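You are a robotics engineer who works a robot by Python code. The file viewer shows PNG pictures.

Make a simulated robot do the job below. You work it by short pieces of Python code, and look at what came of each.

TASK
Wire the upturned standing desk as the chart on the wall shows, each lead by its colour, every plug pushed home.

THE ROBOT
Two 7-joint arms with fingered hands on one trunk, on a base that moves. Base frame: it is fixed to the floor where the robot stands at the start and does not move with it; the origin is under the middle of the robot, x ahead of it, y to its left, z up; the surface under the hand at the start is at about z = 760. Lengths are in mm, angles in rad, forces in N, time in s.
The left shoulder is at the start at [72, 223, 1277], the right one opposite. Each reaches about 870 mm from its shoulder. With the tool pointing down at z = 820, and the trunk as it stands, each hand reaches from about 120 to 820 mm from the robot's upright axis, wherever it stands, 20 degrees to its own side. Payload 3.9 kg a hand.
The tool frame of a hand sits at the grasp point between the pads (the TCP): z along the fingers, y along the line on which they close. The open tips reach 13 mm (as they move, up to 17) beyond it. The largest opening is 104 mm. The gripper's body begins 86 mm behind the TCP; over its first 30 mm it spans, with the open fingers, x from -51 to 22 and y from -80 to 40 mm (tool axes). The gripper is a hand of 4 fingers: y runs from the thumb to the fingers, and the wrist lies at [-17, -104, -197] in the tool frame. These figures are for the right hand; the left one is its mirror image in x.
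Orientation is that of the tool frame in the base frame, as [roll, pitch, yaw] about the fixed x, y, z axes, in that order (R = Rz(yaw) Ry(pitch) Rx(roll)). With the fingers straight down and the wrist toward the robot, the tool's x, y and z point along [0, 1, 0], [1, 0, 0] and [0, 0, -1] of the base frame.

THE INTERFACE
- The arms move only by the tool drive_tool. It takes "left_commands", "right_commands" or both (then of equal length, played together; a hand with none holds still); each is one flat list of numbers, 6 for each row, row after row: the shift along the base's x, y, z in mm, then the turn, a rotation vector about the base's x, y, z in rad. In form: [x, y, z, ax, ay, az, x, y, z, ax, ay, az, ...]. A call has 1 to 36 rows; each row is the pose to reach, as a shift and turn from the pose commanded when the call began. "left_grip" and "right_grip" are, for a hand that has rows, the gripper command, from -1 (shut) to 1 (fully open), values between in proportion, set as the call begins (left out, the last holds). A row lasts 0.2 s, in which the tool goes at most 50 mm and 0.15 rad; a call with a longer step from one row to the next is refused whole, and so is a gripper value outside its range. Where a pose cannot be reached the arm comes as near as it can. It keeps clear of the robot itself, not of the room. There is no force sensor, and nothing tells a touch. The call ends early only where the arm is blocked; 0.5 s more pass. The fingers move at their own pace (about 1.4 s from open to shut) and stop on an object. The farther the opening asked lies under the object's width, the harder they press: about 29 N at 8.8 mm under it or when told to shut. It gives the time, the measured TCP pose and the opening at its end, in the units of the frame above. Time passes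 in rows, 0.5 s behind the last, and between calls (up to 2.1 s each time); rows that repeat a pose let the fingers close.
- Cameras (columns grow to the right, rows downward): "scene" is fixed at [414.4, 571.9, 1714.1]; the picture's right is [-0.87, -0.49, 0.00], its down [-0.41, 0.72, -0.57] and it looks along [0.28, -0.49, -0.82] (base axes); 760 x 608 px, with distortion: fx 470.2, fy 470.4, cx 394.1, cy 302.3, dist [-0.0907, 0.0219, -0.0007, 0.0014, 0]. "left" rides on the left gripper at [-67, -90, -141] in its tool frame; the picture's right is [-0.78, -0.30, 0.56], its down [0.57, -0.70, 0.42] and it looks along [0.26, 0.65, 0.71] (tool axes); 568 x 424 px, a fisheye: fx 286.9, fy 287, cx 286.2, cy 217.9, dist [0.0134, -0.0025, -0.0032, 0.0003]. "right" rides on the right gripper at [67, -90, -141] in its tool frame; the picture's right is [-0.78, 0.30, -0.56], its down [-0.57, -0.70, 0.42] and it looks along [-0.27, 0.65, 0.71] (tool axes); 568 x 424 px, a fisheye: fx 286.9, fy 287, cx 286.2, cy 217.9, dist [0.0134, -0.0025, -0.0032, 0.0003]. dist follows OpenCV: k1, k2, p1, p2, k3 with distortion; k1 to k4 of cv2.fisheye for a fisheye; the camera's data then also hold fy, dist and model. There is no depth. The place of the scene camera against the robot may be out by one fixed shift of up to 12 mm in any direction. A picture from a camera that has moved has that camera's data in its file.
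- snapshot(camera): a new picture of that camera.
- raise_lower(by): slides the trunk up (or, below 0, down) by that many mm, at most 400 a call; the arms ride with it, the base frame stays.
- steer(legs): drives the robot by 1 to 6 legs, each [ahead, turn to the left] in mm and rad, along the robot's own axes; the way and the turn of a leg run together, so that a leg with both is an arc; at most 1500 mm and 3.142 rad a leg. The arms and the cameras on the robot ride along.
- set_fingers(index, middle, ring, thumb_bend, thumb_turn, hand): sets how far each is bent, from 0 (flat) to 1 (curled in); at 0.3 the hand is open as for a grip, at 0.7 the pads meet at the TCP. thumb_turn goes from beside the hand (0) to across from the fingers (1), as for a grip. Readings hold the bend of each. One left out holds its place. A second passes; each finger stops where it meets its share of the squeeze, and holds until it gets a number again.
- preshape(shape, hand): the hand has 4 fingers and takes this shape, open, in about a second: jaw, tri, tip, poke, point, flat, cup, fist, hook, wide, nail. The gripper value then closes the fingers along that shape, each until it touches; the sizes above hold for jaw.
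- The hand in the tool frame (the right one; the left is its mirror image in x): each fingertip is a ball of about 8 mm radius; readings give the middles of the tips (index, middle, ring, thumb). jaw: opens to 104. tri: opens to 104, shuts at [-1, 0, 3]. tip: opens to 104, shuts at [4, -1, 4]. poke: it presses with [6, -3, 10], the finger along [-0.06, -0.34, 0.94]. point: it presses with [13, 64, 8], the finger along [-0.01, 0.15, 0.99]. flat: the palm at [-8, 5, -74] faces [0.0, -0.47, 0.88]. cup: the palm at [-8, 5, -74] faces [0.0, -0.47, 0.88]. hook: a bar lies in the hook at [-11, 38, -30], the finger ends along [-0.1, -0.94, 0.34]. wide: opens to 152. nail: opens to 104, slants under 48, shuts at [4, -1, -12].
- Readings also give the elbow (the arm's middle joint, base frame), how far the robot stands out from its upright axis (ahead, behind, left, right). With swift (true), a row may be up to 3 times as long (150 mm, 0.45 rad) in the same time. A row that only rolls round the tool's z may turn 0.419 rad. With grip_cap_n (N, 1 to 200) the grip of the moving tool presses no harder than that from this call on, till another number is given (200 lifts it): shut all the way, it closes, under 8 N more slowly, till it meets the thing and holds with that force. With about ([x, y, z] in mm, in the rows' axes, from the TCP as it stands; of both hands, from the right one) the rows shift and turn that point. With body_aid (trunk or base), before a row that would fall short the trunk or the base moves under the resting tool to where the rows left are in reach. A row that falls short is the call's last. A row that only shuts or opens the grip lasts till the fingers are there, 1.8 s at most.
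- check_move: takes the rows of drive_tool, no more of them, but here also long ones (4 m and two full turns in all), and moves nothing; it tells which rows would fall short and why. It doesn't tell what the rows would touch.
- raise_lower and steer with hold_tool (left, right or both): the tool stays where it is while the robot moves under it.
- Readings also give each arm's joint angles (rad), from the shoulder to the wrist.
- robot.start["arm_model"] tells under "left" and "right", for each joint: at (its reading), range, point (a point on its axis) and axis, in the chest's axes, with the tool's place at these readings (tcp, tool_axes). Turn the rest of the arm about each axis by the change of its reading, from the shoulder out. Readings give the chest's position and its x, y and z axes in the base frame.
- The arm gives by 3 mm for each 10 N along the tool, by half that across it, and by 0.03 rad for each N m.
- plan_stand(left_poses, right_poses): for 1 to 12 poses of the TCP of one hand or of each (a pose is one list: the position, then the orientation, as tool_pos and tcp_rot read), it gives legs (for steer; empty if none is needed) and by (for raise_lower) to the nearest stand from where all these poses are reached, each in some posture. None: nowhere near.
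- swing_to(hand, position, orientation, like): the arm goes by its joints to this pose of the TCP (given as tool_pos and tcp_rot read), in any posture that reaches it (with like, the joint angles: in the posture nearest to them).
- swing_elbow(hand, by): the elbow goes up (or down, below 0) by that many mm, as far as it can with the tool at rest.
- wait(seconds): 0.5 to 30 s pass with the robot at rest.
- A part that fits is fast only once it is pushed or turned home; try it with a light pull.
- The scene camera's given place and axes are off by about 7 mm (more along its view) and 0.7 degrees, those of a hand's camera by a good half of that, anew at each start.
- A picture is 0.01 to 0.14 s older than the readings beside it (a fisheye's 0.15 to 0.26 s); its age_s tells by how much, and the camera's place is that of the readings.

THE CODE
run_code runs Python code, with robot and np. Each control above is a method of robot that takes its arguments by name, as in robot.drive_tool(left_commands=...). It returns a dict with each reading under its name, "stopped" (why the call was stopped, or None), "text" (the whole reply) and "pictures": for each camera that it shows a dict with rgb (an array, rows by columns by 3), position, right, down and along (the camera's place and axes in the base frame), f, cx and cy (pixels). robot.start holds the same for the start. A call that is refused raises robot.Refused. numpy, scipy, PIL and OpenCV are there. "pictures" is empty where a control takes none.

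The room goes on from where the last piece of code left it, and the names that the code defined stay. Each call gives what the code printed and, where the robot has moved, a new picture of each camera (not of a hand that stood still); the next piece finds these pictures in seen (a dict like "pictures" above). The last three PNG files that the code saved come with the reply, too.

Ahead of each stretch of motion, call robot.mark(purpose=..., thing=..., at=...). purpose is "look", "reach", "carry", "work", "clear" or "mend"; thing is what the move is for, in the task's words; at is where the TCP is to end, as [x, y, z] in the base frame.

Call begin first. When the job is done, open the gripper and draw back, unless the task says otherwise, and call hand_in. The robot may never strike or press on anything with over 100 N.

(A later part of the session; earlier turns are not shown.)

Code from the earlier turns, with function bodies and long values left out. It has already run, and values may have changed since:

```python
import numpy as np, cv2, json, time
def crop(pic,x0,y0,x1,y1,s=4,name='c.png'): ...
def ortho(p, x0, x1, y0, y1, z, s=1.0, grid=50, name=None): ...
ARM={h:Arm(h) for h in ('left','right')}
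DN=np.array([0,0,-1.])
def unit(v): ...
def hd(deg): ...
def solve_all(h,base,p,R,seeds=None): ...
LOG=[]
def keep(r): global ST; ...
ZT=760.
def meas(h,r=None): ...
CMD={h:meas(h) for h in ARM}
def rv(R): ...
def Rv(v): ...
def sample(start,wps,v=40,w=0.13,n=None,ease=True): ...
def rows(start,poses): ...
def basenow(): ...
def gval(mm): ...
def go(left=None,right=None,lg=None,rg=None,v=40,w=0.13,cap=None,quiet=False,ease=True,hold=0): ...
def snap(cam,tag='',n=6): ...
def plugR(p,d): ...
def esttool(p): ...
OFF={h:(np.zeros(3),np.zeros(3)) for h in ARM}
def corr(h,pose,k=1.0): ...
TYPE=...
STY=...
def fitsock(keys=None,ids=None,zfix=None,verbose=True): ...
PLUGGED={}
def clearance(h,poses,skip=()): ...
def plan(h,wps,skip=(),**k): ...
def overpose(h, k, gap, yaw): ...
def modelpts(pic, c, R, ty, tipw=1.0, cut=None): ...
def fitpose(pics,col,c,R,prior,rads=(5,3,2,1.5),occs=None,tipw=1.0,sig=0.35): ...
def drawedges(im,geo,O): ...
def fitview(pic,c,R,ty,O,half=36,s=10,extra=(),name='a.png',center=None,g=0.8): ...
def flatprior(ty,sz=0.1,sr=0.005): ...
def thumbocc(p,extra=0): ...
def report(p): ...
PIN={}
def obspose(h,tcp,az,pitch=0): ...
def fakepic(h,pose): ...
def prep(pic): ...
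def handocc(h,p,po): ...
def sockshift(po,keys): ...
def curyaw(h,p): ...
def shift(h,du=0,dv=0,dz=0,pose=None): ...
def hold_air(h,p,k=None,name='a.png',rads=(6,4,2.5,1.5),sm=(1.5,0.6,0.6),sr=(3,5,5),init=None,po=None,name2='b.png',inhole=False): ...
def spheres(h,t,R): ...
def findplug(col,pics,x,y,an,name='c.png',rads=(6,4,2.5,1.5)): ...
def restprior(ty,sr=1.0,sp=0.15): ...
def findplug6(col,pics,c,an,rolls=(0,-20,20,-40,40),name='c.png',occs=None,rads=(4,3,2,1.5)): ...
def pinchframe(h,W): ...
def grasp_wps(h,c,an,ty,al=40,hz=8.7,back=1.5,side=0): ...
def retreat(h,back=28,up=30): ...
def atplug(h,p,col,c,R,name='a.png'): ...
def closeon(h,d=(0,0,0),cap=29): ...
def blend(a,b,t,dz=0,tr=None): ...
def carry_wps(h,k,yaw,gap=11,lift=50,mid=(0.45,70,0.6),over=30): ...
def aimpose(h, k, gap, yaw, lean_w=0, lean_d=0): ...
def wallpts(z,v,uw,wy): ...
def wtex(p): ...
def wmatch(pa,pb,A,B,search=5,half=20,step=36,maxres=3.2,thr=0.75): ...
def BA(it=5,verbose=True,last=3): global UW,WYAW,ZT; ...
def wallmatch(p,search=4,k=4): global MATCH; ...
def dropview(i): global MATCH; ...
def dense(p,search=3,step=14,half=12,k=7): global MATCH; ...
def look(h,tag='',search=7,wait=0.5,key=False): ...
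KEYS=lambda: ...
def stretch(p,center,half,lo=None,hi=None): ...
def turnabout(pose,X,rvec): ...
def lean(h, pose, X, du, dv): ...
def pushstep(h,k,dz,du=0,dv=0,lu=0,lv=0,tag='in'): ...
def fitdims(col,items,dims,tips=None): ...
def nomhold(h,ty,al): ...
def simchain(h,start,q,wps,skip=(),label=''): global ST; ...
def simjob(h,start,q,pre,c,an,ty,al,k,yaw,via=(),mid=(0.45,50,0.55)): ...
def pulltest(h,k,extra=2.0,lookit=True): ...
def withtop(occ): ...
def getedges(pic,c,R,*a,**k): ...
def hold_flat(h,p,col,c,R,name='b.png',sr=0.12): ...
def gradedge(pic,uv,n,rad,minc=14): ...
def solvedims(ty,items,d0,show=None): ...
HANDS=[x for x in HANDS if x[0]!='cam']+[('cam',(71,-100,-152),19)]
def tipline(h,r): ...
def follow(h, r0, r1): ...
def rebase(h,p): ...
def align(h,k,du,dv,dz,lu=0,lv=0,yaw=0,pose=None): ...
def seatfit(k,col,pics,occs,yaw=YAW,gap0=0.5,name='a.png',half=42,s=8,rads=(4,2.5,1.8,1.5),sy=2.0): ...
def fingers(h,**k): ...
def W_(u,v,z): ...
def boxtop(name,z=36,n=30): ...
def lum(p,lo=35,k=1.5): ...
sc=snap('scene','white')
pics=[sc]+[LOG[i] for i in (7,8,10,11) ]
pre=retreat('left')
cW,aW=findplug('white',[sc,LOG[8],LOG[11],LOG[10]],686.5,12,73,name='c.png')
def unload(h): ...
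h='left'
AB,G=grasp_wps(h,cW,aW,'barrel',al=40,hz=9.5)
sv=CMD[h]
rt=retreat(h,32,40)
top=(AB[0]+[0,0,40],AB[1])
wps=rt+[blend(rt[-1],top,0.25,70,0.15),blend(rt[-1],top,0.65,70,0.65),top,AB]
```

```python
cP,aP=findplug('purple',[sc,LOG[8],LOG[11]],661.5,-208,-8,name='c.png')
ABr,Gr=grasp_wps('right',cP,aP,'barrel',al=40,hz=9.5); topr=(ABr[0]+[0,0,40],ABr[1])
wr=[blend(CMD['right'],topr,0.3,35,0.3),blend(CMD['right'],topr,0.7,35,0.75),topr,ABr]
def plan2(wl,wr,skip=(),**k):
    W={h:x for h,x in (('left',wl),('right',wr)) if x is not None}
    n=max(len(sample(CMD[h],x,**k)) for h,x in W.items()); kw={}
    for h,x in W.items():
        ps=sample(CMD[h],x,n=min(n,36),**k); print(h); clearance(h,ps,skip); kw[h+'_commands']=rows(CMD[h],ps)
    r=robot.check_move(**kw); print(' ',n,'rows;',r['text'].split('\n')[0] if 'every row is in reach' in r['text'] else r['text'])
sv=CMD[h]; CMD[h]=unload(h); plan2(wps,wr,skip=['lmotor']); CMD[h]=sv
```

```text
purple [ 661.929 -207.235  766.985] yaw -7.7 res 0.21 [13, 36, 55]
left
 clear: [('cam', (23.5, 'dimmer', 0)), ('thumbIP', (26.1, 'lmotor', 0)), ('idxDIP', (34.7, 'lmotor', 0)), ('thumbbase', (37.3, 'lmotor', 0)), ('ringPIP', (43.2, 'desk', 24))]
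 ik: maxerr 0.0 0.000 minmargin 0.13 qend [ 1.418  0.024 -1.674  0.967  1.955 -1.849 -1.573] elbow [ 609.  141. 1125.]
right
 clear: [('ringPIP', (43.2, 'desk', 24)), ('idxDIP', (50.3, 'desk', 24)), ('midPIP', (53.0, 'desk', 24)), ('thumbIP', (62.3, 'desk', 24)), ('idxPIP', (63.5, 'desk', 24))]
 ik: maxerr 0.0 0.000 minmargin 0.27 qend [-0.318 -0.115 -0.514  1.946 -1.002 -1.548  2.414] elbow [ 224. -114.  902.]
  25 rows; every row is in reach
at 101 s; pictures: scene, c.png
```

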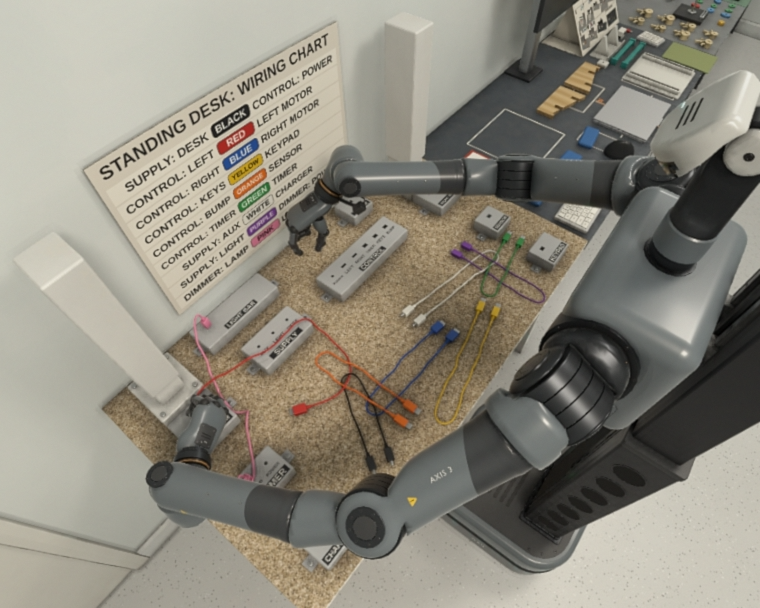

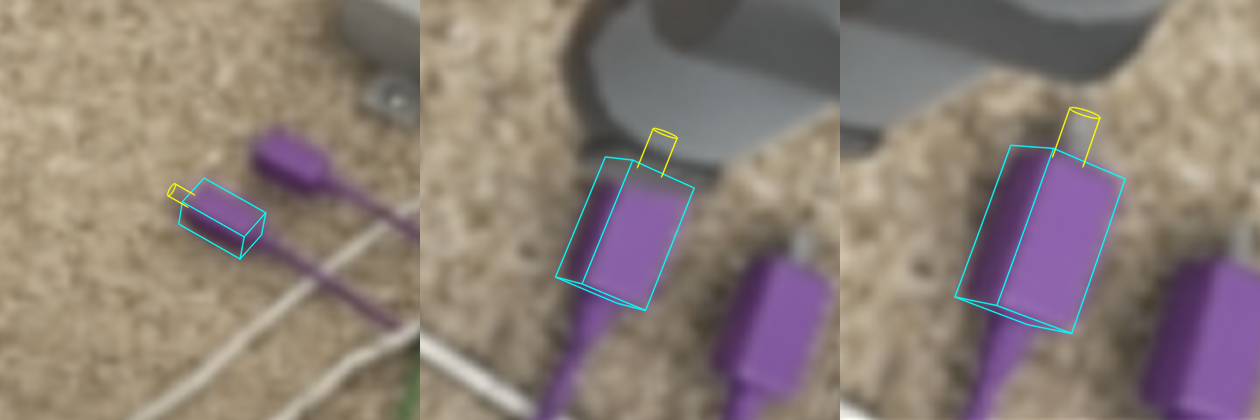

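```python
robot.mark(purpose='clear',thing='red plug in LEFT MOTOR',at=rt[-1][0].tolist())
go(left=[unload('left')],lg=gval(28),v=3.5,ease=False)
robot.mark(purpose='reach',thing='white plug (left hand) and purple plug (right hand)',at=AB[0].tolist())
go(left=wps,right=wr,lg=gval(25),rg=gval(25))
pl=look('left','at whiteA',key=True); pr_=look('right','at purpleA',wait=0,key=True)
print(ST['left_shape'],ST['right_shape'],ST['right_bend'])
cW,RW=atplug('left',pl,'white',cW,plugR(hd(aW),DN),name='a.png')
cP,RP=atplug('right',pr_,'purple',cP,plugR(hd(aP),DN),name='b.png')
```

```text
left t 101.5 pos [923.7 460.7 819.1] err [-0.504  0.245  0.169] [-0.002  0.005 -0.002] open 22.2 tips [-9.6, 23.0, 5.2] [-3.5, -14.3, 1.6] q [0.37, 0.972, -0.159, 0.85, 2.382, -1.143, -2.59] elbow [482.3, 485.1, 1040.6] chest z 1181.3
left t 107.2 pos [683.8   5.1 810.1] err [-0.536  0.221  0.02 ] [ 0.001  0.004 -0.001] open 25.7 tips [-8.5, 19.8, 4.6] [0.0, -20.5, 2.5] q [1.379, 0.024, -1.616, 0.965, 1.888, -1.885, -1.564] elbow [606.9, 148.4, 1116.3] chest z 1182.0
right t 107.2 pos [ 654.8 -206.8  811.6] err [-0.171 -0.226  1.52 ] [0.003 0.002 0.   ] open 22.3 tips [7.3, 19.6, 4.8] [0.0, -21.0, 2.7] q [-0.197, 0.141, -0.627, 1.983, -0.787, -1.737, 2.569] elbow [241.0, -186.0, 895.0] chest z 1182.0
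view 76 at whiteA n [61, 93, 83, 116, 93, 76] res 0.18 ZT 760.19 dp [ 0.879  1.394  0.592 -0.599 -0.046 -0.946] est-cmd [0.582 0.825 1.112] [-0.287  3.085 -3.384] read-cmd [-0.336  0.021  0.22 ]
view 77 at purpleA n [8, 16, 19, 15, 18] res 0.17 ZT 760.15 dp [-0.204  0.993 -0.799  1.064  0.527  0.635] est-cmd [0.005 0.977 1.016] [1.981 3.292 1.023] read-cmd [ 0.129 -0.226  1.72 ]
tip tip [0.61, 0.93, 0.95, 0.62, 1.0]
 plug [685.868  11.744 766.6  ] yaw 69.6 res 0.08 [19] index (p,w,height) [ -3.2 -20.5  49.7] thumb [ 1.5 20.4 52.4]
 plug [ 661.697 -208.493  766.593] yaw -7.7 res 0.10 [28] index (p,w,height) [-3.7 19.1 48.6] thumb [  0.  -21.9  52.3]
at 108 s; pictures: scene, right, left, a.png, b.png
```

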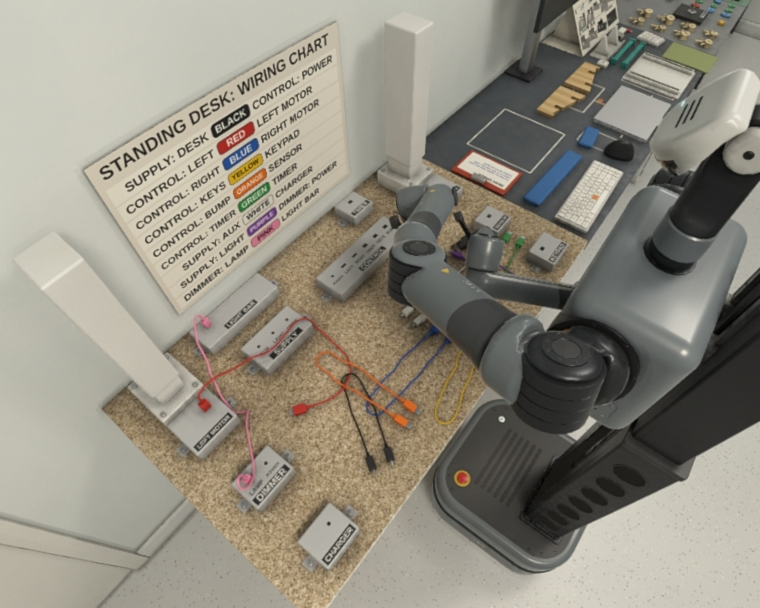

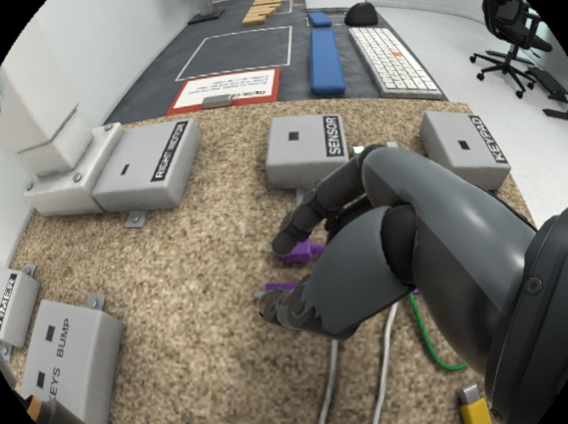

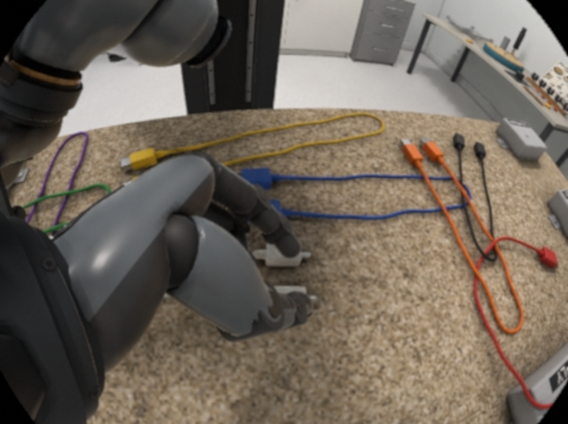

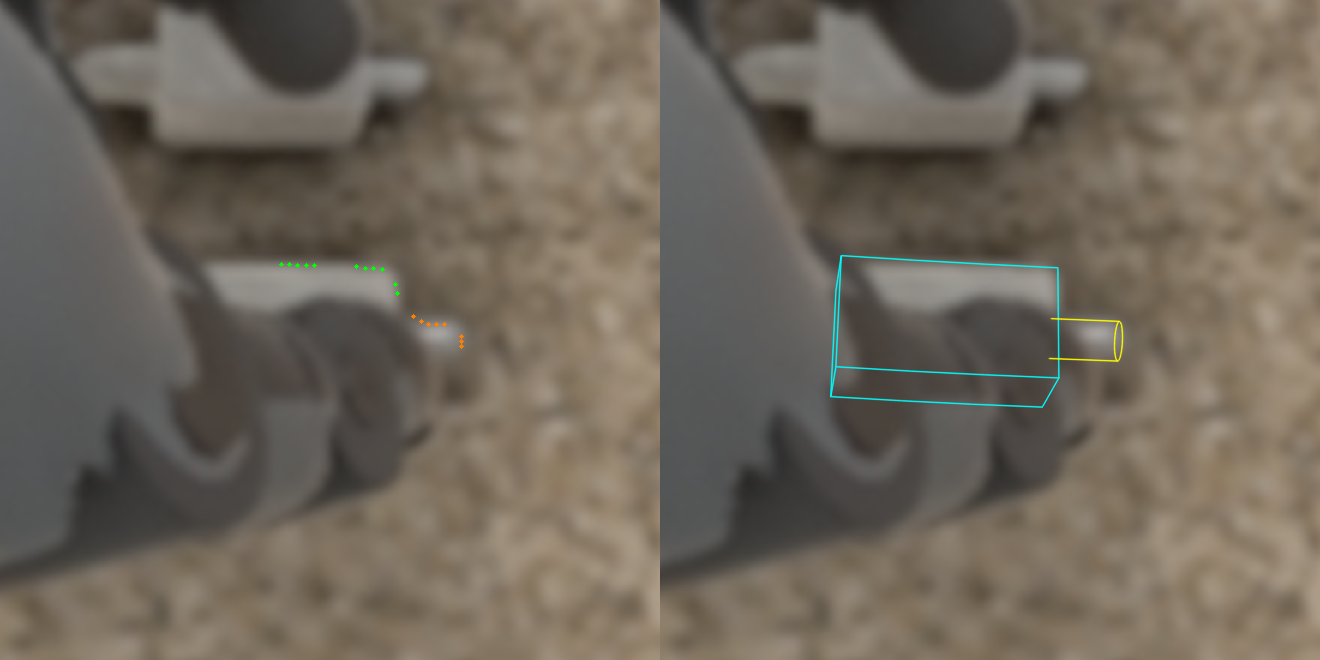

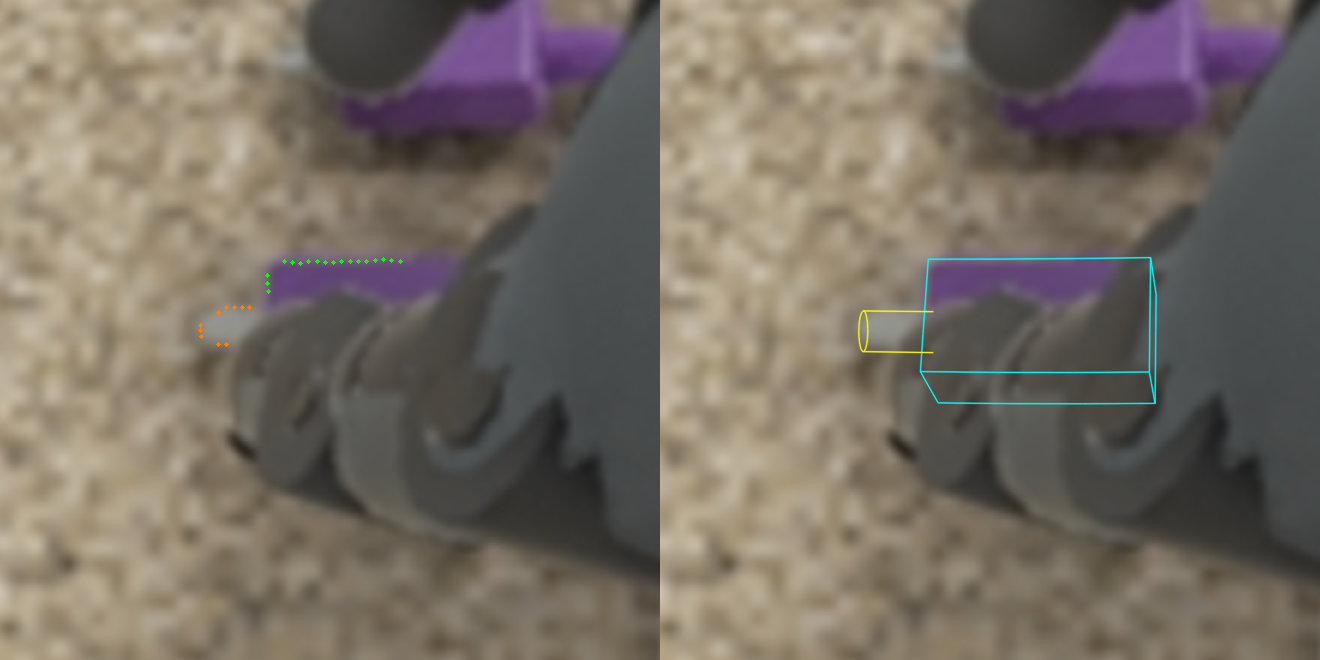

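```python
cW=np.array([686.1,11.7,766.6]); aW=72.0; cP=np.array([661.7,-208.3,766.6]); aP=-7.7
Gl=corr('left',grasp_wps('left',cW,aW,'barrel',al=40,hz=9.5)[1]); Gr=corr('right',grasp_wps('right',cP,aP,'barrel',al=40,hz=9.5)[1])
robot.mark(purpose='reach',thing='white plug and purple plug',at=Gl[0].tolist())
go(left=[Gl],right=[Gr],v=14)
go(left=[Gl],right=[Gr],lg=-1.0,rg=-1.0,cap=25,hold=2)
pl=look('left','closed whiteA'); pr_=look('right','closed purpleA',wait=0)
cW,RW=hold_flat('left',pl,'white',cW,plugR(hd(aW),DN),name='a.png',sr=0.04)
cP,RP=hold_flat('right',pr_,'purple',cP,plugR(hd(aP),DN),name='b.png',sr=0.04)
print(PIN['left']['mid'],PIN['right']['mid'])
```

```text
left t 108.9 pos [683.3   5.  778.6] err [ 0.205  0.68  10.013] [0.    0.007 0.005] open 25.7 tips [-8.5, 19.8, 4.6] [0.0, -20.5, 2.5] q [1.316, -0.058, -1.642, 0.826, 1.831, -1.862, -1.628] elbow [594.4, 128.3, 1094.7] chest z 1182.0
right t 108.9 pos [ 656.1 -207.7  770.9] err [1.362 0.917 2.216] [-0.009 -0.001  0.   ] open 22.8 tips [8.6, 18.3, 3.6] [0.0, -21.0, 2.7] q [-0.216, 0.147, -0.627, 1.873, -0.792, -1.641, 2.656] elbow [233.2, -189.7, 895.1] chest z 1182.0
left t 110.9 pos [684.9   4.7 779.7] err [ 1.805  0.38  11.113] [ 0.005 -0.005  0.004] open 6.2 tips [-7.0, 7.0, 3.0] [-1.2, -6.7, 1.2] q [1.319, -0.059, -1.642, 0.829, 1.829, -1.862, -1.62] elbow [592.3, 130.5, 1094.7] chest z 1183.9
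right t 110.9 pos [ 656.1 -209.1  771.2] err [ 1.362 -0.483  2.516] [-0.004 -0.003 -0.003] open 12.3 tips [8.1, 12.0, 3.3] [-3.0, -11.3, 1.8] q [-0.218, 0.147, -0.623, 1.878, -0.791, -1.639, 2.655] elbow [233.2, -189.7, 895.1] chest z 1183.9
view 78 closed whiteA n [182, 79, 58, 79, 103, 84] res 0.14 ZT 760.11 dp [ 0.471  0.225  0.336 -0.776  1.415 -0.788] est-cmd [ 0.822  0.987 11.594] [ 4.269 -3.843  3.816] read-cmd [ 1.905  0.48  11.213]
view 79 closed purpleA n [122, 9] res 0.05 ZT 760.09 dp [-0.13   1.283  0.263  0.898  0.428  1.042] est-cmd [1.636 0.958 3.218] [-3.689 -3.505 -0.391] read-cmd [ 1.362 -0.483  2.516]
in hand [  6.244 -79.452  30.169] tips in plug frame [ 26.847  85.994 -15.782] [ 28.662  71.787 -14.579]
 flat fit [767.296  15.537 766.548] yaw -105.1 tilt [-0.014  0.009] res 0.11 [11] sd rot [3.7 3.7 9.3]
in hand [0.77  1.043 6.167] tips in plug frame [-1.036 12.66  -4.546] [  0.065 -14.633  -3.096]
 flat fit [ 660.416 -209.732  767.534] yaw 0.8 tilt [2.237 2.6  ] res 0.21 [55] sd rot [1.5 1.6 0.8]
[ 27.754  78.891 -15.18 ] [-0.486 -0.986 -3.821]
at 115 s; pictures: scene, right, left, a.png, b.png
```

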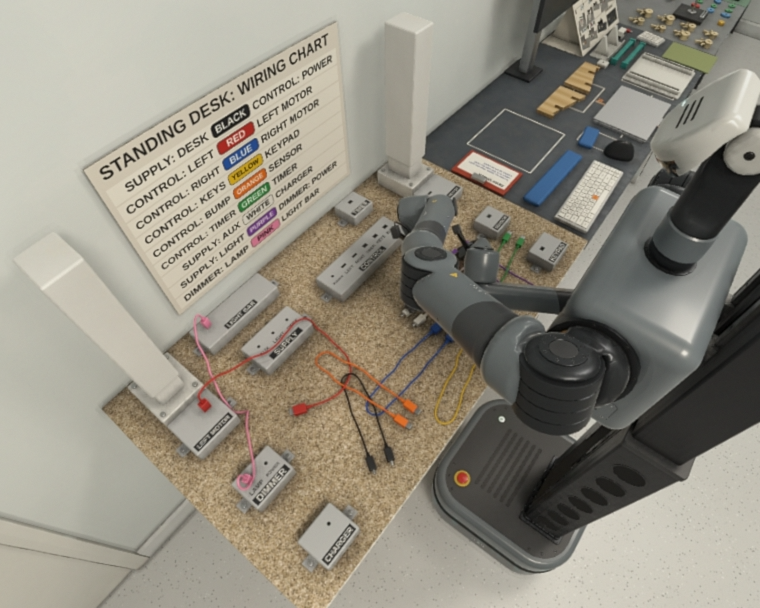

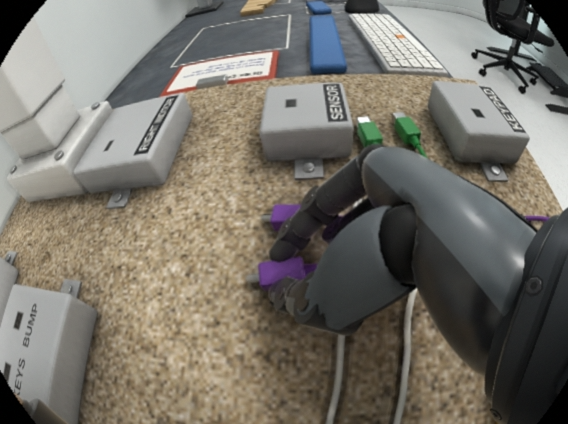

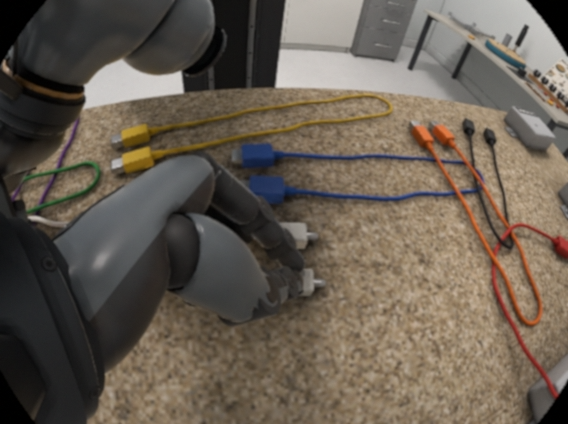

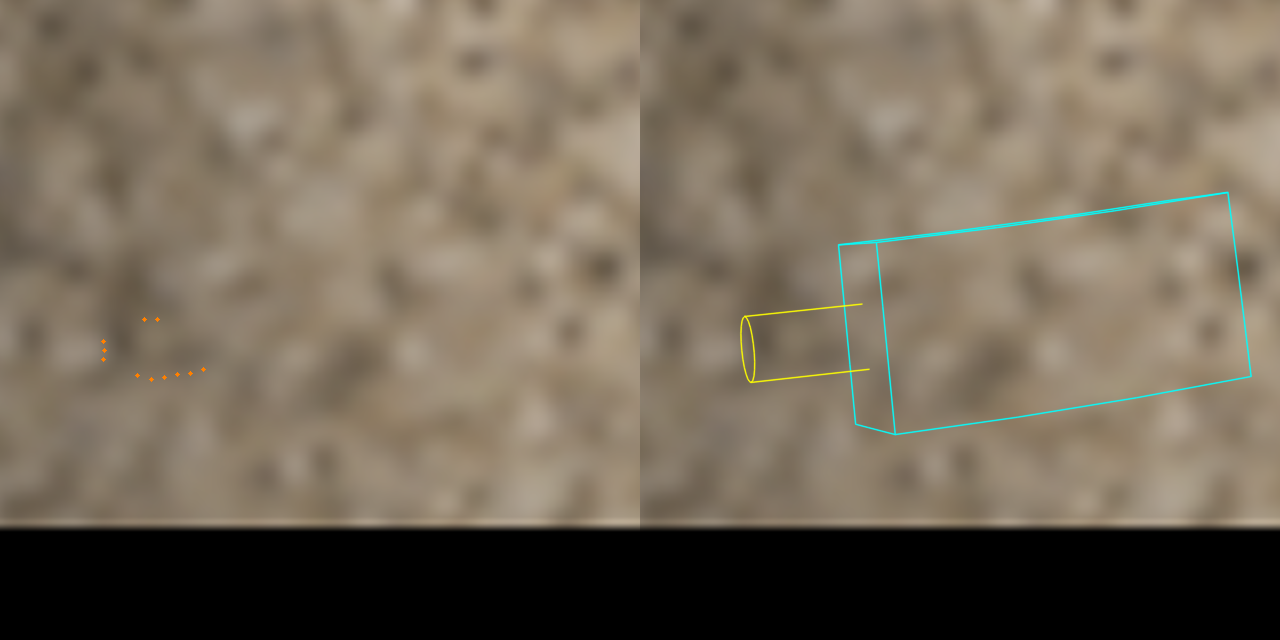

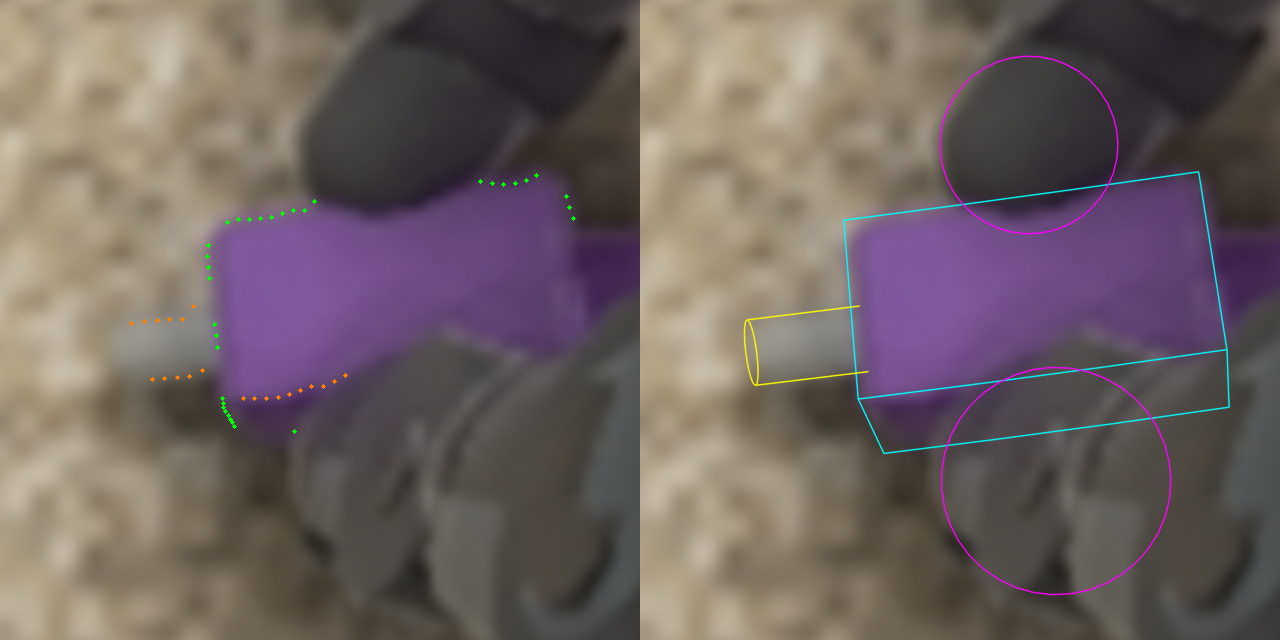

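```python
print(ST['text'][:1500])
r=robot.check_move(left_commands=[0,0,-1,0,0,0,0,0,-5,0,0,0,0,0,-12,0,0,0]); print(r['text'])
crop(pl,170,130,400,340,5,'a.png')
sc=snap('scene','x'); crop(sc,340,180,540,380,6,'b.png')
t,Rt=esttool(pl); s=np.array([-1,1,1])
for nm,c_,r_ in HANDS:
    X=t+Rt@(np.array(c_)*s); print(nm,X.round(),'bottom over desk %.1f'%(X[2]-r_-ZT))
print(ST['left_fingertips'],ST['left_bend'],(t+np.array(ST['left_fingertips'])@Rt.T).round(1))
print(ARM['left'].rng)
```

```text
time: 111.5
left_tool_pos: [685.0, 4.8, 779.8]
left_tcp_rot: [-2.924, 0.678, -1.48]
left_opening: 5.9
left_shape: tip
left_bend: [0.71, 0.97, 0.99, 0.68, 1.0]
left_fingertips: [[-7.1, 6.4, 1.6], [11.3, -2.8, -51.9], [30.2, -6.0, -59.9], [-1.2, -6.7, 1.2]]
left_joint angles: [1.319, -0.059, -1.642, 0.829, 1.829, -1.864, -1.62]
left_elbow: [592.3, 130.5, 1094.7]
right_tool_pos: [656.1, -209.1, 771.2]
right_tcp_rot: [-2.935, -0.682, -0.528]
right_opening: 12.3
right_shape: tip
right_bend: [0.68, 1.0, 1.0, 0.65, 1.0]
right_fingertips: [[8.1, 12.0, 3.3], [-10.1, -3.0, -56.5], [-30.5, -5.1, -64.1], [-3.6, -12.7, 2.2]]
right_joint angles: [-0.216, 0.147, -0.623, 1.878, -0.791, -1.639, 2.655]
right_elbow: [233.2, -189.7, 895.1]
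trunk travel left (down, up): [-635.0, 305.0]
robot x, y, heading: [235.7, 59.4, -0.124]
stands out: [591.0, 235.0, 299.0, 312.0]
chest position: [237.2, 59.8, 1183.9]
chest axes: [[0.9921, -0.1252, 0.0006], [0.1252, 0.9921, -0.0002], [-0.0005, 0.0003, 1.0]]
left hand would fall short: row 3 (row 3: the arm would meet the other arm; short by 7.0 mm and 0.0 rad; another posture of the arm reaches the last pose; with body_aid the robot looks for a place from which the rows are in reach)
left fingertips at the last pose, as now bent (base frame): [[677.0, 12.0, 766.0], [677.0, -40.0, 802.0], [679.0, -59.0, 795.0], [689.0, 6.0, 765.0]]
palm [684. -69. 851.] bottom over desk 52.6
palm2 [714. -86. 876.] bottom over desk 73.5
flange [ 731. -107.  897.] bottom over desk 87.0
wrist [ 756. -137.  937.] bottom over desk 118.8
thumbbase [721. -40. 849.] bottom over desk 69.3
thumbIP [714. -12. 805.] bottom over desk 33.0
idxPIP [637.  -5. 804.] bottom over desk 33.7
idxDIP [654.   7. 789.] bottom over desk 20.7
ringPIP [656. -41. 783.] bottom over desk 13.3
midPIP [654. -22. 793.] bottom over desk 23.2
ringK [649. -70. 813.] bottom over desk 41.4
idxK [643. -32. 841.] bottom over desk 68.8
cam [753. -40. 957.] bottom over desk 178.0
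[[-7.1, 6.4, 1.6], [11.3, -2.8, -51.9], [30.2, -6.0, -59.9], [-1.2, -6.7, 1.2]] [0.71, 0.97, 0.99, 0.68, 1.0] [[677.3  12.  782.3]
 [679.1 -36.4 813.1]
 [682.3 -56.2 807.9]
 [690.5   6.5 781.1]]
[[-1.152  2.967]
 [-0.401  2.566]
 [-2.566  2.566]
 [ 0.035  2.513]
 [-2.862  2.862]
 [-2.007  2.007]
 [-3.002  3.002]]
at 119 s; pictures: scene, a.png, b.png
```

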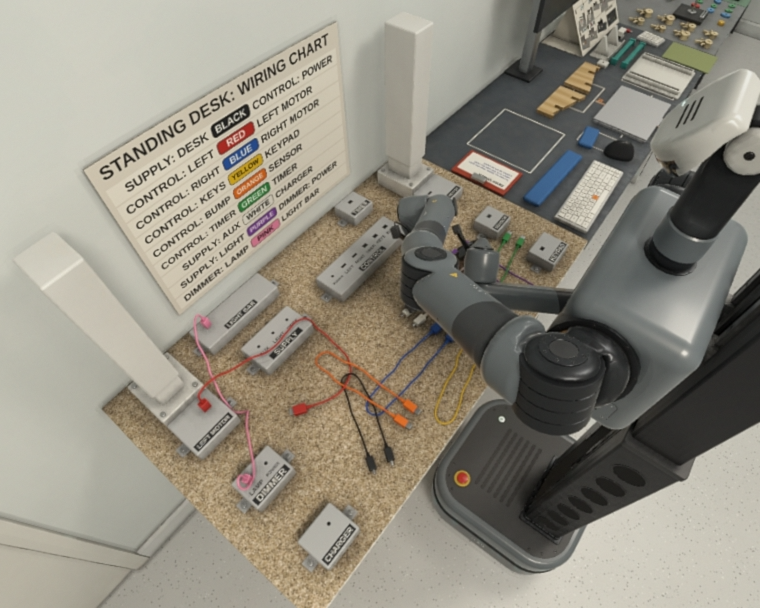

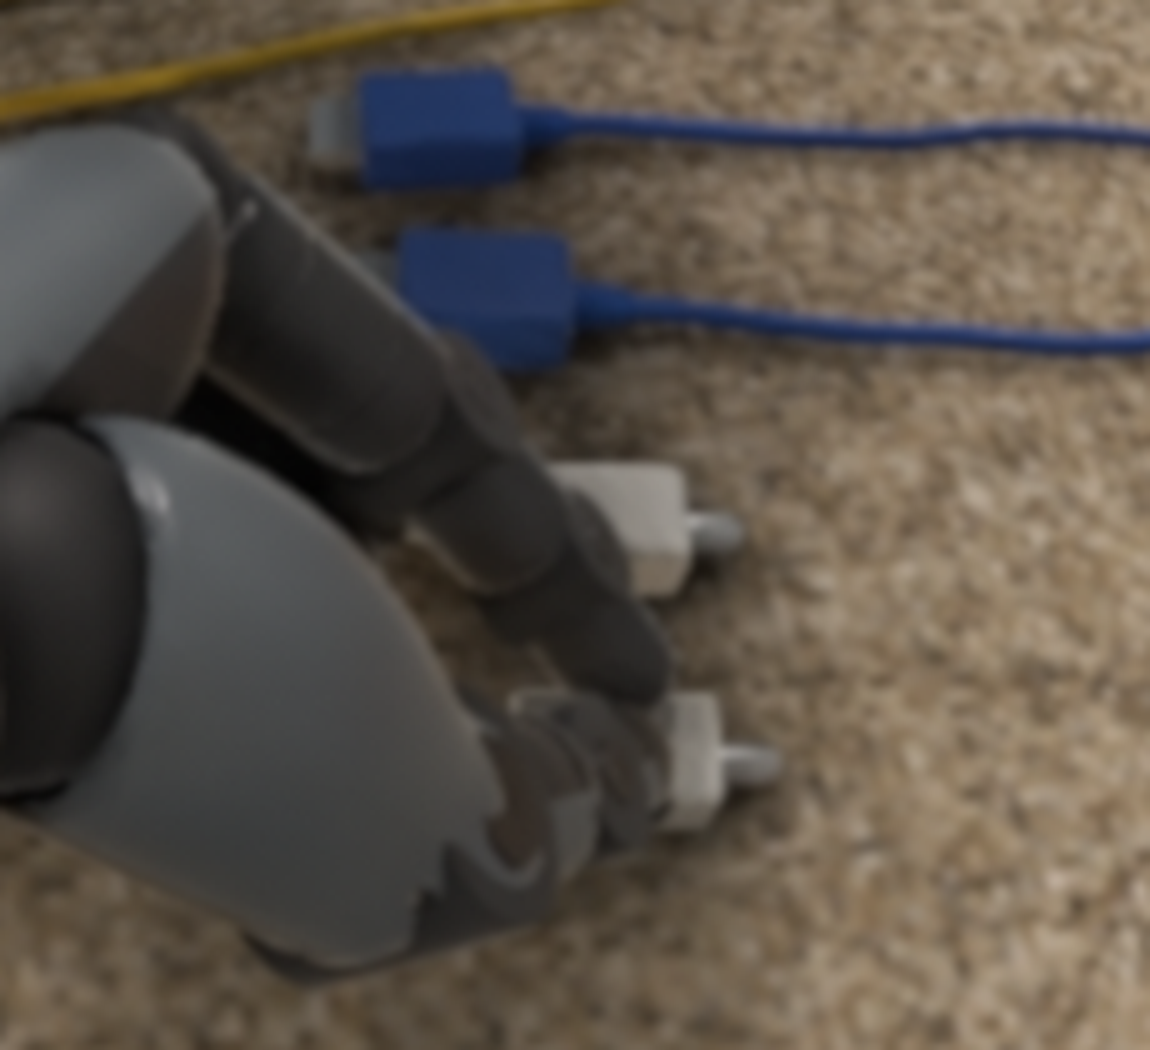

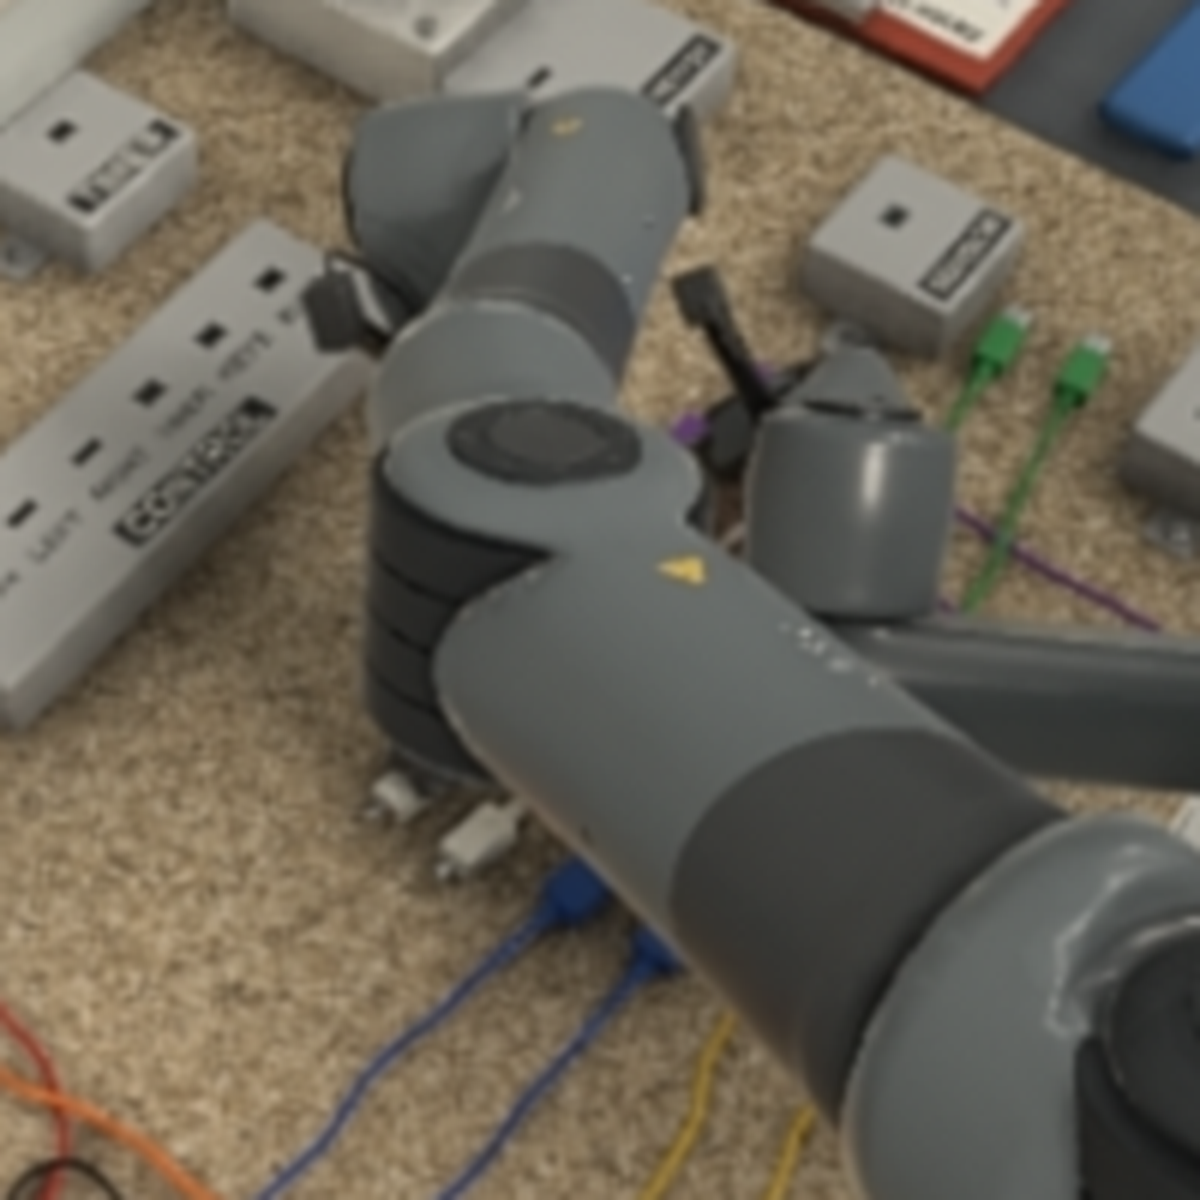

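```python
import re
def truecmd(h):
    # the pose that the robot takes as commanded, from where check_move puts the fingertips
    T=np.array(ST[h+'_fingertips']); rng=np.random.default_rng(0); E=[]
    for i in range(12):
        d=rng.uniform(0,1,3)+[0,0,1]; r=robot.check_move(**{h+'_commands':list(d)+[0,0,0]})
        E.append(np.array(eval(re.search(r'\[\[.*\]\]',r['text'].split(h+' fingertips')[1]).group(0)))-d-T@CMD[h][1].T)
    E=np.array(E); return E.mean((0,1)),E.mean(0)-E.mean((0,1))
for hh in ('left','right'):
    a,b=truecmd(hh); print(hh,a,CMD[hh][0],b.round(1).tolist())
fitsock(['s_aux','s_light','s_desk'],ids=KEYS(),zfix=36)
for yaw in (0,15,30):
    H=overpose('right','s_light',-9,yaw); L=(CMD['right'][0]+[0,0,50],CMD['right'][1]); H1=(H[0]+[0,0,50],H[1])
    print(yaw,np.degrees(np.linalg.norm(rv(H[1]@L[1].T))).round(),unit(rv(H[1]@L[1].T))@L[1])
    simchain('right',CMD['right'],ST['right_joint angles'],[L,blend(L,H1,0.3,50,0.6),H1,H])
```

```text
left [681.987   3.366 777.962] [683.095   4.32  768.587] [[1.6, 2.1, -2.4], [-0.6, -1.7, 2.6], [-1.5, -1.2, 1.4], [0.4, 0.8, -1.6]]
right [ 655.288 -207.979  769.426] [ 654.738 -208.617  768.684] [[-0.1, 0.2, 0.1], [-0.7, 0.5, -0.5], [0.6, 0.0, 0.1], [0.2, -0.7, 0.4]]
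s_aux [920.86  280.303 796.11 ] h 36.02 [(0, 0.09), (7, 0.08), (8, 0.02), (10, 0.02), (11, 0.05), (15, 0.06), (16, 0.09), (33, 0.12), (35, 0.25)] [5.8 6. ]
s_light [914.952 235.74  796.113] h 36.02 [(0, 0.06), (7, 0.03), (8, 0.03), (10, 0.05), (11, 0.05), (15, 0.1), (16, 0.1), (33, 0.14), (35, 0.27)] [5.2 5.5]
s_desk [908.956 191.228 796.107] h 36.01 [(0, 0.08), (7, 0.1), (8, 0.02), (10, 0.06), (11, 0.04), (15, 0.06), (33, 0.15), (35, 0.21)] [5.8 5.8]
0 178.0 [-0.054  0.154 -0.987]
 28 rows
 clear: [('thumbIP', (6.8, 'supply', 25)), ('thumbbase', (19.4, 'supply', 25)), ('idxDIP', (20.6, 'supply', 25)), ('wrist5', (34.7, 'desk', 11)), ('idxPIP', (36.8, 'supply', 25))]
 ik: maxerr 0.0 0.000 minmargin 0.03 qend [ 0.63  -0.369 -0.467  0.62  -0.987  0.085  0.209] elbow [456. -57. 978.]
15 172.0 [ 0.016 -0.239  0.971]
 27 rows
 clear: [('thumbIP', (6.8, 'supply', 24)), ('thumbbase', (19.3, 'supply', 24)), ('idxDIP', (20.6, 'supply', 24)), ('idxPIP', (36.8, 'supply', 24)), ('cam', (37.5, 'desk', 24))]
 ik: maxerr 107.2 0.356 minmargin 0.03 qend [ 1.226 -0.371  2.536  0.117 -0.199 -0.593  2.972] elbow [ 527.  -68. 1049.]
30 161.0 [-0.022 -0.322  0.946]
 26 rows
 clear: [('thumbIP', (6.8, 'supply', 23)), ('idxDIP', (20.6, 'supply', 23)), ('thumbbase', (22.3, 'supply', 23)), ('cam', (26.9, 'control', 23)), ('idxPIP', (36.8, 'supply', 23))]
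 ik: maxerr 104.1 0.343 minmargin 0.03 qend [ 1.299 -0.371  2.536  0.299 -0.349 -0.921  2.972] elbow [ 535.  -64. 1066.]
at 119 s; pictures: scene
```

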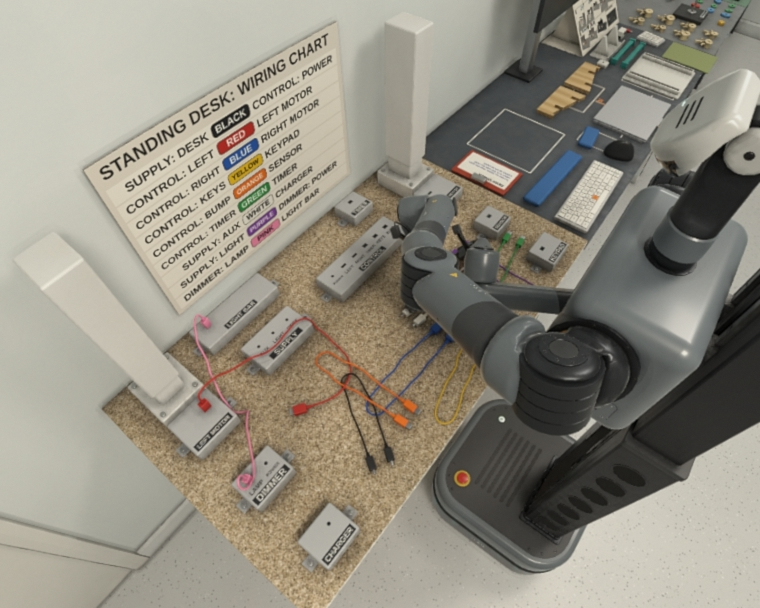

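```python
CMD['left']=(np.array([683.1,4.32,776.0]),CMD['left'][1])
b=basenow(); print(b)
for yaw in (-10,0,10,20,30,40,50):
    H=overpose('right','s_light',-9,yaw); S=solve_all('right',b,*H)
    print(yaw,[(round(m,2),q.round(2).tolist()) for m,q in S[:2]])
```

```text
(237.2, 59.8, np.float64(-0.12553336165206133), 1183.9)
-10 [(np.float64(0.31), [1.01, -0.09, -1.46, 0.63, -0.98, -0.4, 1.48]), (np.float64(0.28), [0.94, -0.12, -1.3, 0.61, -1.11, -0.35, 1.41])]
0 [(np.float64(0.39), [1.08, -0.01, -1.42, 0.61, -1.63, -0.21, 2.11]), (np.float64(0.38), [1.06, -0.02, -1.35, 0.61, -1.72, -0.18, 2.12])]
10 [(np.float64(0.47), [1.22, 0.07, -1.53, 0.95, 2.24, 0.21, -1.64]), (np.float64(0.47), [1.24, 0.06, -1.58, 0.95, 2.22, 0.23, -1.57])]
20 [(np.float64(0.36), [0.99, -0.04, -1.36, 0.62, 0.2, 0.32, 0.02]), (np.float64(0.33), [0.88, -0.08, -0.78, 0.84, 1.69, -0.37, -1.95])]
30 [(np.float64(0.22), [1.24, -0.18, -2.3, 0.35, 1.17, 0.72, 0.01]), (np.float64(0.22), [1.25, -0.18, -2.33, 0.36, 1.2, 0.73, 0.01])]
40 []
50 []
at 119 s; pictures: none, as the robot has not moved
```

```python
def rvdir(a,b,sg):
    w=rv(b[1]@a[1].T); an=np.linalg.norm(w)
    if sg and np.sign(w@a[1][:,2])!=sg: w=w/an*(an-2*np.pi)
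    return w
def blend2(a,b,t,dz=0,tr=None,sg=0): return (a[0]*(1-t)+b[0]*t+[0,0,dz],Rv(rvdir(a,b,sg)*(t if tr is None else tr))@a[1])
def go(left=None,right=None,lg=None,rg=None,v=40,w=0.13,cap=None,quiet=False,ease=True,hold=0):
    W={h:x for h,x in (('left',left),('right',right)) if x is not None}
    n=max(len(sample(CMD[h],x,v,w,ease=ease)) for h,x in W.items())
    PS={h:sample(CMD[h],x,v,w,n=n,ease=ease) for h,x in W.items()}
    for h in PS: PS[h]+= [PS[h][-1]]*hold
    n+=hold
    for i in range(0,n,36):
        kw={h+'_commands':rows(CMD[h],PS[h][i:i+36]) for h in PS}
        if lg is not None: kw['left_grip']=lg
        if rg is not None: kw['right_grip']=rg
        if cap is not None: kw['grip_cap_n']=cap
        r=keep(robot.drive_tool(**kw))
        for h in PS: CMD[h]=PS[h][i:i+36][-1]
        extra=[l for l in r['text'].split('\n') if l.split(':')[0] not in r and l.strip()]
        if extra: print('NOTE',extra)
        if r['stopped']:
            print('STOPPED',r['stopped'])
            for h in PS: CMD[h]=meas(h)
            break
    r['bad']=bool(r['stopped']) or any(np.linalg.norm(meas(h)[0]-CMD[h][0])>4.5 for h in PS)
    if not quiet:
        for h in PS:
            p,R=meas(h); print(h,'t',r['time'],'pos',p,'err',(p-CMD[h][0]).round(1),rv(R@CMD[h][1].T),'open',r[h+'_opening'],'tips',r[h+'_fingertips'][0],r[h+'_fingertips'][3],'q',np.round(r[h+'_joint angles'],2).tolist(),'elbow',np.round(r[h+'_elbow']).tolist())
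    return r
Hr=overpose('right','s_light',9,-7.57); L=(CMD['right'][0]+[0,0,45],CMD['right'][1])
M1=(L[0]+[5,-15,45],Rv(rvdir(L,Hr,-1)*0.25)@L[1])
print(np.degrees(rvdir(L,Hr,-1))@L[1])
for nm,P_ in (('L',L),('M1',M1)): print(nm,'cam',(P_[0]+P_[1]@[71,-100,-152]).round(),'wrist',(P_[0]+P_[1]@[-17,-104,-197]).round())
Gl=(np.array([683.1,4.32,768.6]),CMD['left'][1])
plan2([CMD['left'],Gl],[L,M1])
L2=(CMD['right'][0]+[-25,-25,30],CMD['right'][1]); plan2([CMD['left'],Gl],[(CMD['right'][0]+[0,0,15],CMD['right'][1]),L2])
```

```text
[ -12.642   19.013 -170.999]
L cam [ 644. -125.  990.] wrist [558. -82. 970.]
M1 cam [594. -79. 972.] wrist [499. -97. 949.]
left
 clear: [('ringPIP', (2.0, 'desk', 7)), ('idxDIP', (9.2, 'desk', 7)), ('midPIP', (11.9, 'desk', 7)), ('thumbIP', (21.3, 'desk', 7)), ('idxPIP', (22.4, 'desk', 7))]
 ik: maxerr 0.0 0.000 minmargin 0.15 qend [ 1.309 -0.103 -1.674  0.75   1.832 -1.846 -1.667] elbow [ 582.  122. 1091.]
right
 clear: [('ringPIP', (26.0, 'desk', 0)), ('idxDIP', (33.3, 'desk', 0)), ('midPIP', (35.9, 'desk', 0)), ('thumbIP', (45.2, 'desk', 0)), ('idxPIP', (46.5, 'desk', 0))]
 ik: maxerr 0.0 0.000 minmargin 0.38 qend [-0.39   0.253 -0.598  2.053 -1.194 -1.278  2.14 ] elbow [ 178. -210.  913.]
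  8 rows; right hand would fall short: row 1 (row 1: the arm would meet the other arm; short by 17.0 mm and 0.0 rad; another posture of the arm reaches the last pose; with body_aid the robot looks for a place from which the rows are in reach)
left fingertips at the last pose, as now bent (base frame): [[677.0, 12.0, 770.0], [677.0, -40.0, 806.0], [679.0, -59.0, 800.0], [689.0, 6.0, 770.0]]
right fingertips at the last pose, as now bent (base frame): [[670.0, -232.0, 866.0], [613.0, -213.0, 892.0], [594.0, -217.0, 884.0], [658.0, -213.0, 852.0]]
left
 clear: [('ringPIP', (2.0, 'desk', 1)), ('idxDIP', (9.2, 'desk', 1)), ('midPIP', (11.9, 'desk', 1)), ('thumbIP', (21.3, 'desk', 1)), ('idxPIP', (22.4, 'desk', 1))]
 ik: maxerr 0.0 0.000 minmargin 0.15 qend [ 1.304 -0.102 -1.665  0.751  1.821 -1.85  -1.665] elbow [ 582.  122. 1090.]
right
 clear: [('ringPIP', (22.0, 'desk', 0)), ('idxDIP', (29.4, 'desk', 0)), ('midPIP', (32.0, 'desk', 0)), ('idxPIP', (35.5, 'sensor', 1)), ('thumbIP', (41.3, 'desk', 0))]
 ik: maxerr 0.0 0.000 minmargin 0.40 qend [-0.361  0.06  -0.53   2.018 -0.887 -1.56   2.489] elbow [ 198. -160.  904.]
  2 rows; every row is in reach
at 119 s; pictures: scene
```

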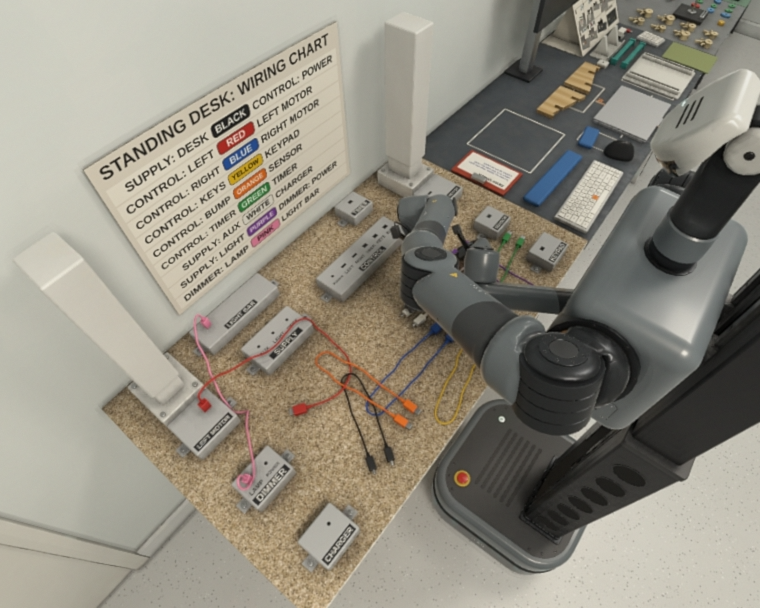

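```python
L1=(CMD['right'][0]+[-8,-1,10],CMD['right'][1]); L2=(CMD['right'][0]+[-30,-8,25],CMD['right'][1])
Ul=(CMD['left'][0]+[0,0,4],CMD['left'][1])
r=robot.check_move(left_commands=rows(CMD['left'],[Ul,Ul,Ul,Gl,Gl]),right_commands=rows(CMD['right'],[L1,L2,L2,L2,L2])); print(r['text'].split('\n')[0])
if 'every row is in reach' in r['text']:
    robot.mark(purpose='mend',thing='lift purple plug out of the left arm\'s way; open left fingers again over white plug',at=L2[0].tolist())
    go(left=[Ul],right=[L1,L2],lg=gval(25),v=16)
    pl=look('left','over whiteA')
    cW,RW=atplug('left',pl,'white',np.array([686.1,11.7,766.6]),plugR(hd(72),DN),name='a.png')
```

```text
every row is in reach
left t 119.7 pos [683.7   3.2 782.8] err [ 0.6 -1.1  2.8] [ 0.005 -0.001  0.004] open 26.3 tips [-8.4, 19.9, 4.4] [-0.3, -22.3, 3.1] q [1.32, -0.05, -1.64, 0.84, 1.83, -1.87, -1.61] elbow [595.0, 132.0, 1098.0]
right t 119.7 pos [ 625.3 -216.   795.5] err [0.6 0.6 1.8] [-0.001  0.001 -0.003] open 10.1 tips [8.2, 12.2, 4.3] [-3.8, -13.6, 2.0] q [-0.3, 0.19, -0.64, 2.03, -0.81, -1.68, 2.62] elbow [210.0, -194.0, 900.0]
view 81 over whiteA n [183, 80, 55, 77, 100, 83] res 0.14 ZT 760.09 dp [ 0.617  0.554 -0.514 -1.822 -0.498 -0.389] est-cmd [0.594 0.116 1.844] [ 3.319 -1.236  3.713] read-cmd [ 0.6  -0.82  2.8 ]
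 plug [683.647  10.899 766.558] yaw 72.7 res 0.10 [44] index (p,w,height) [ -2.2 -19.7  20.4] thumb [ 0.8 22.4 23.2]
at 121 s; pictures: scene, right, left, a.png
```

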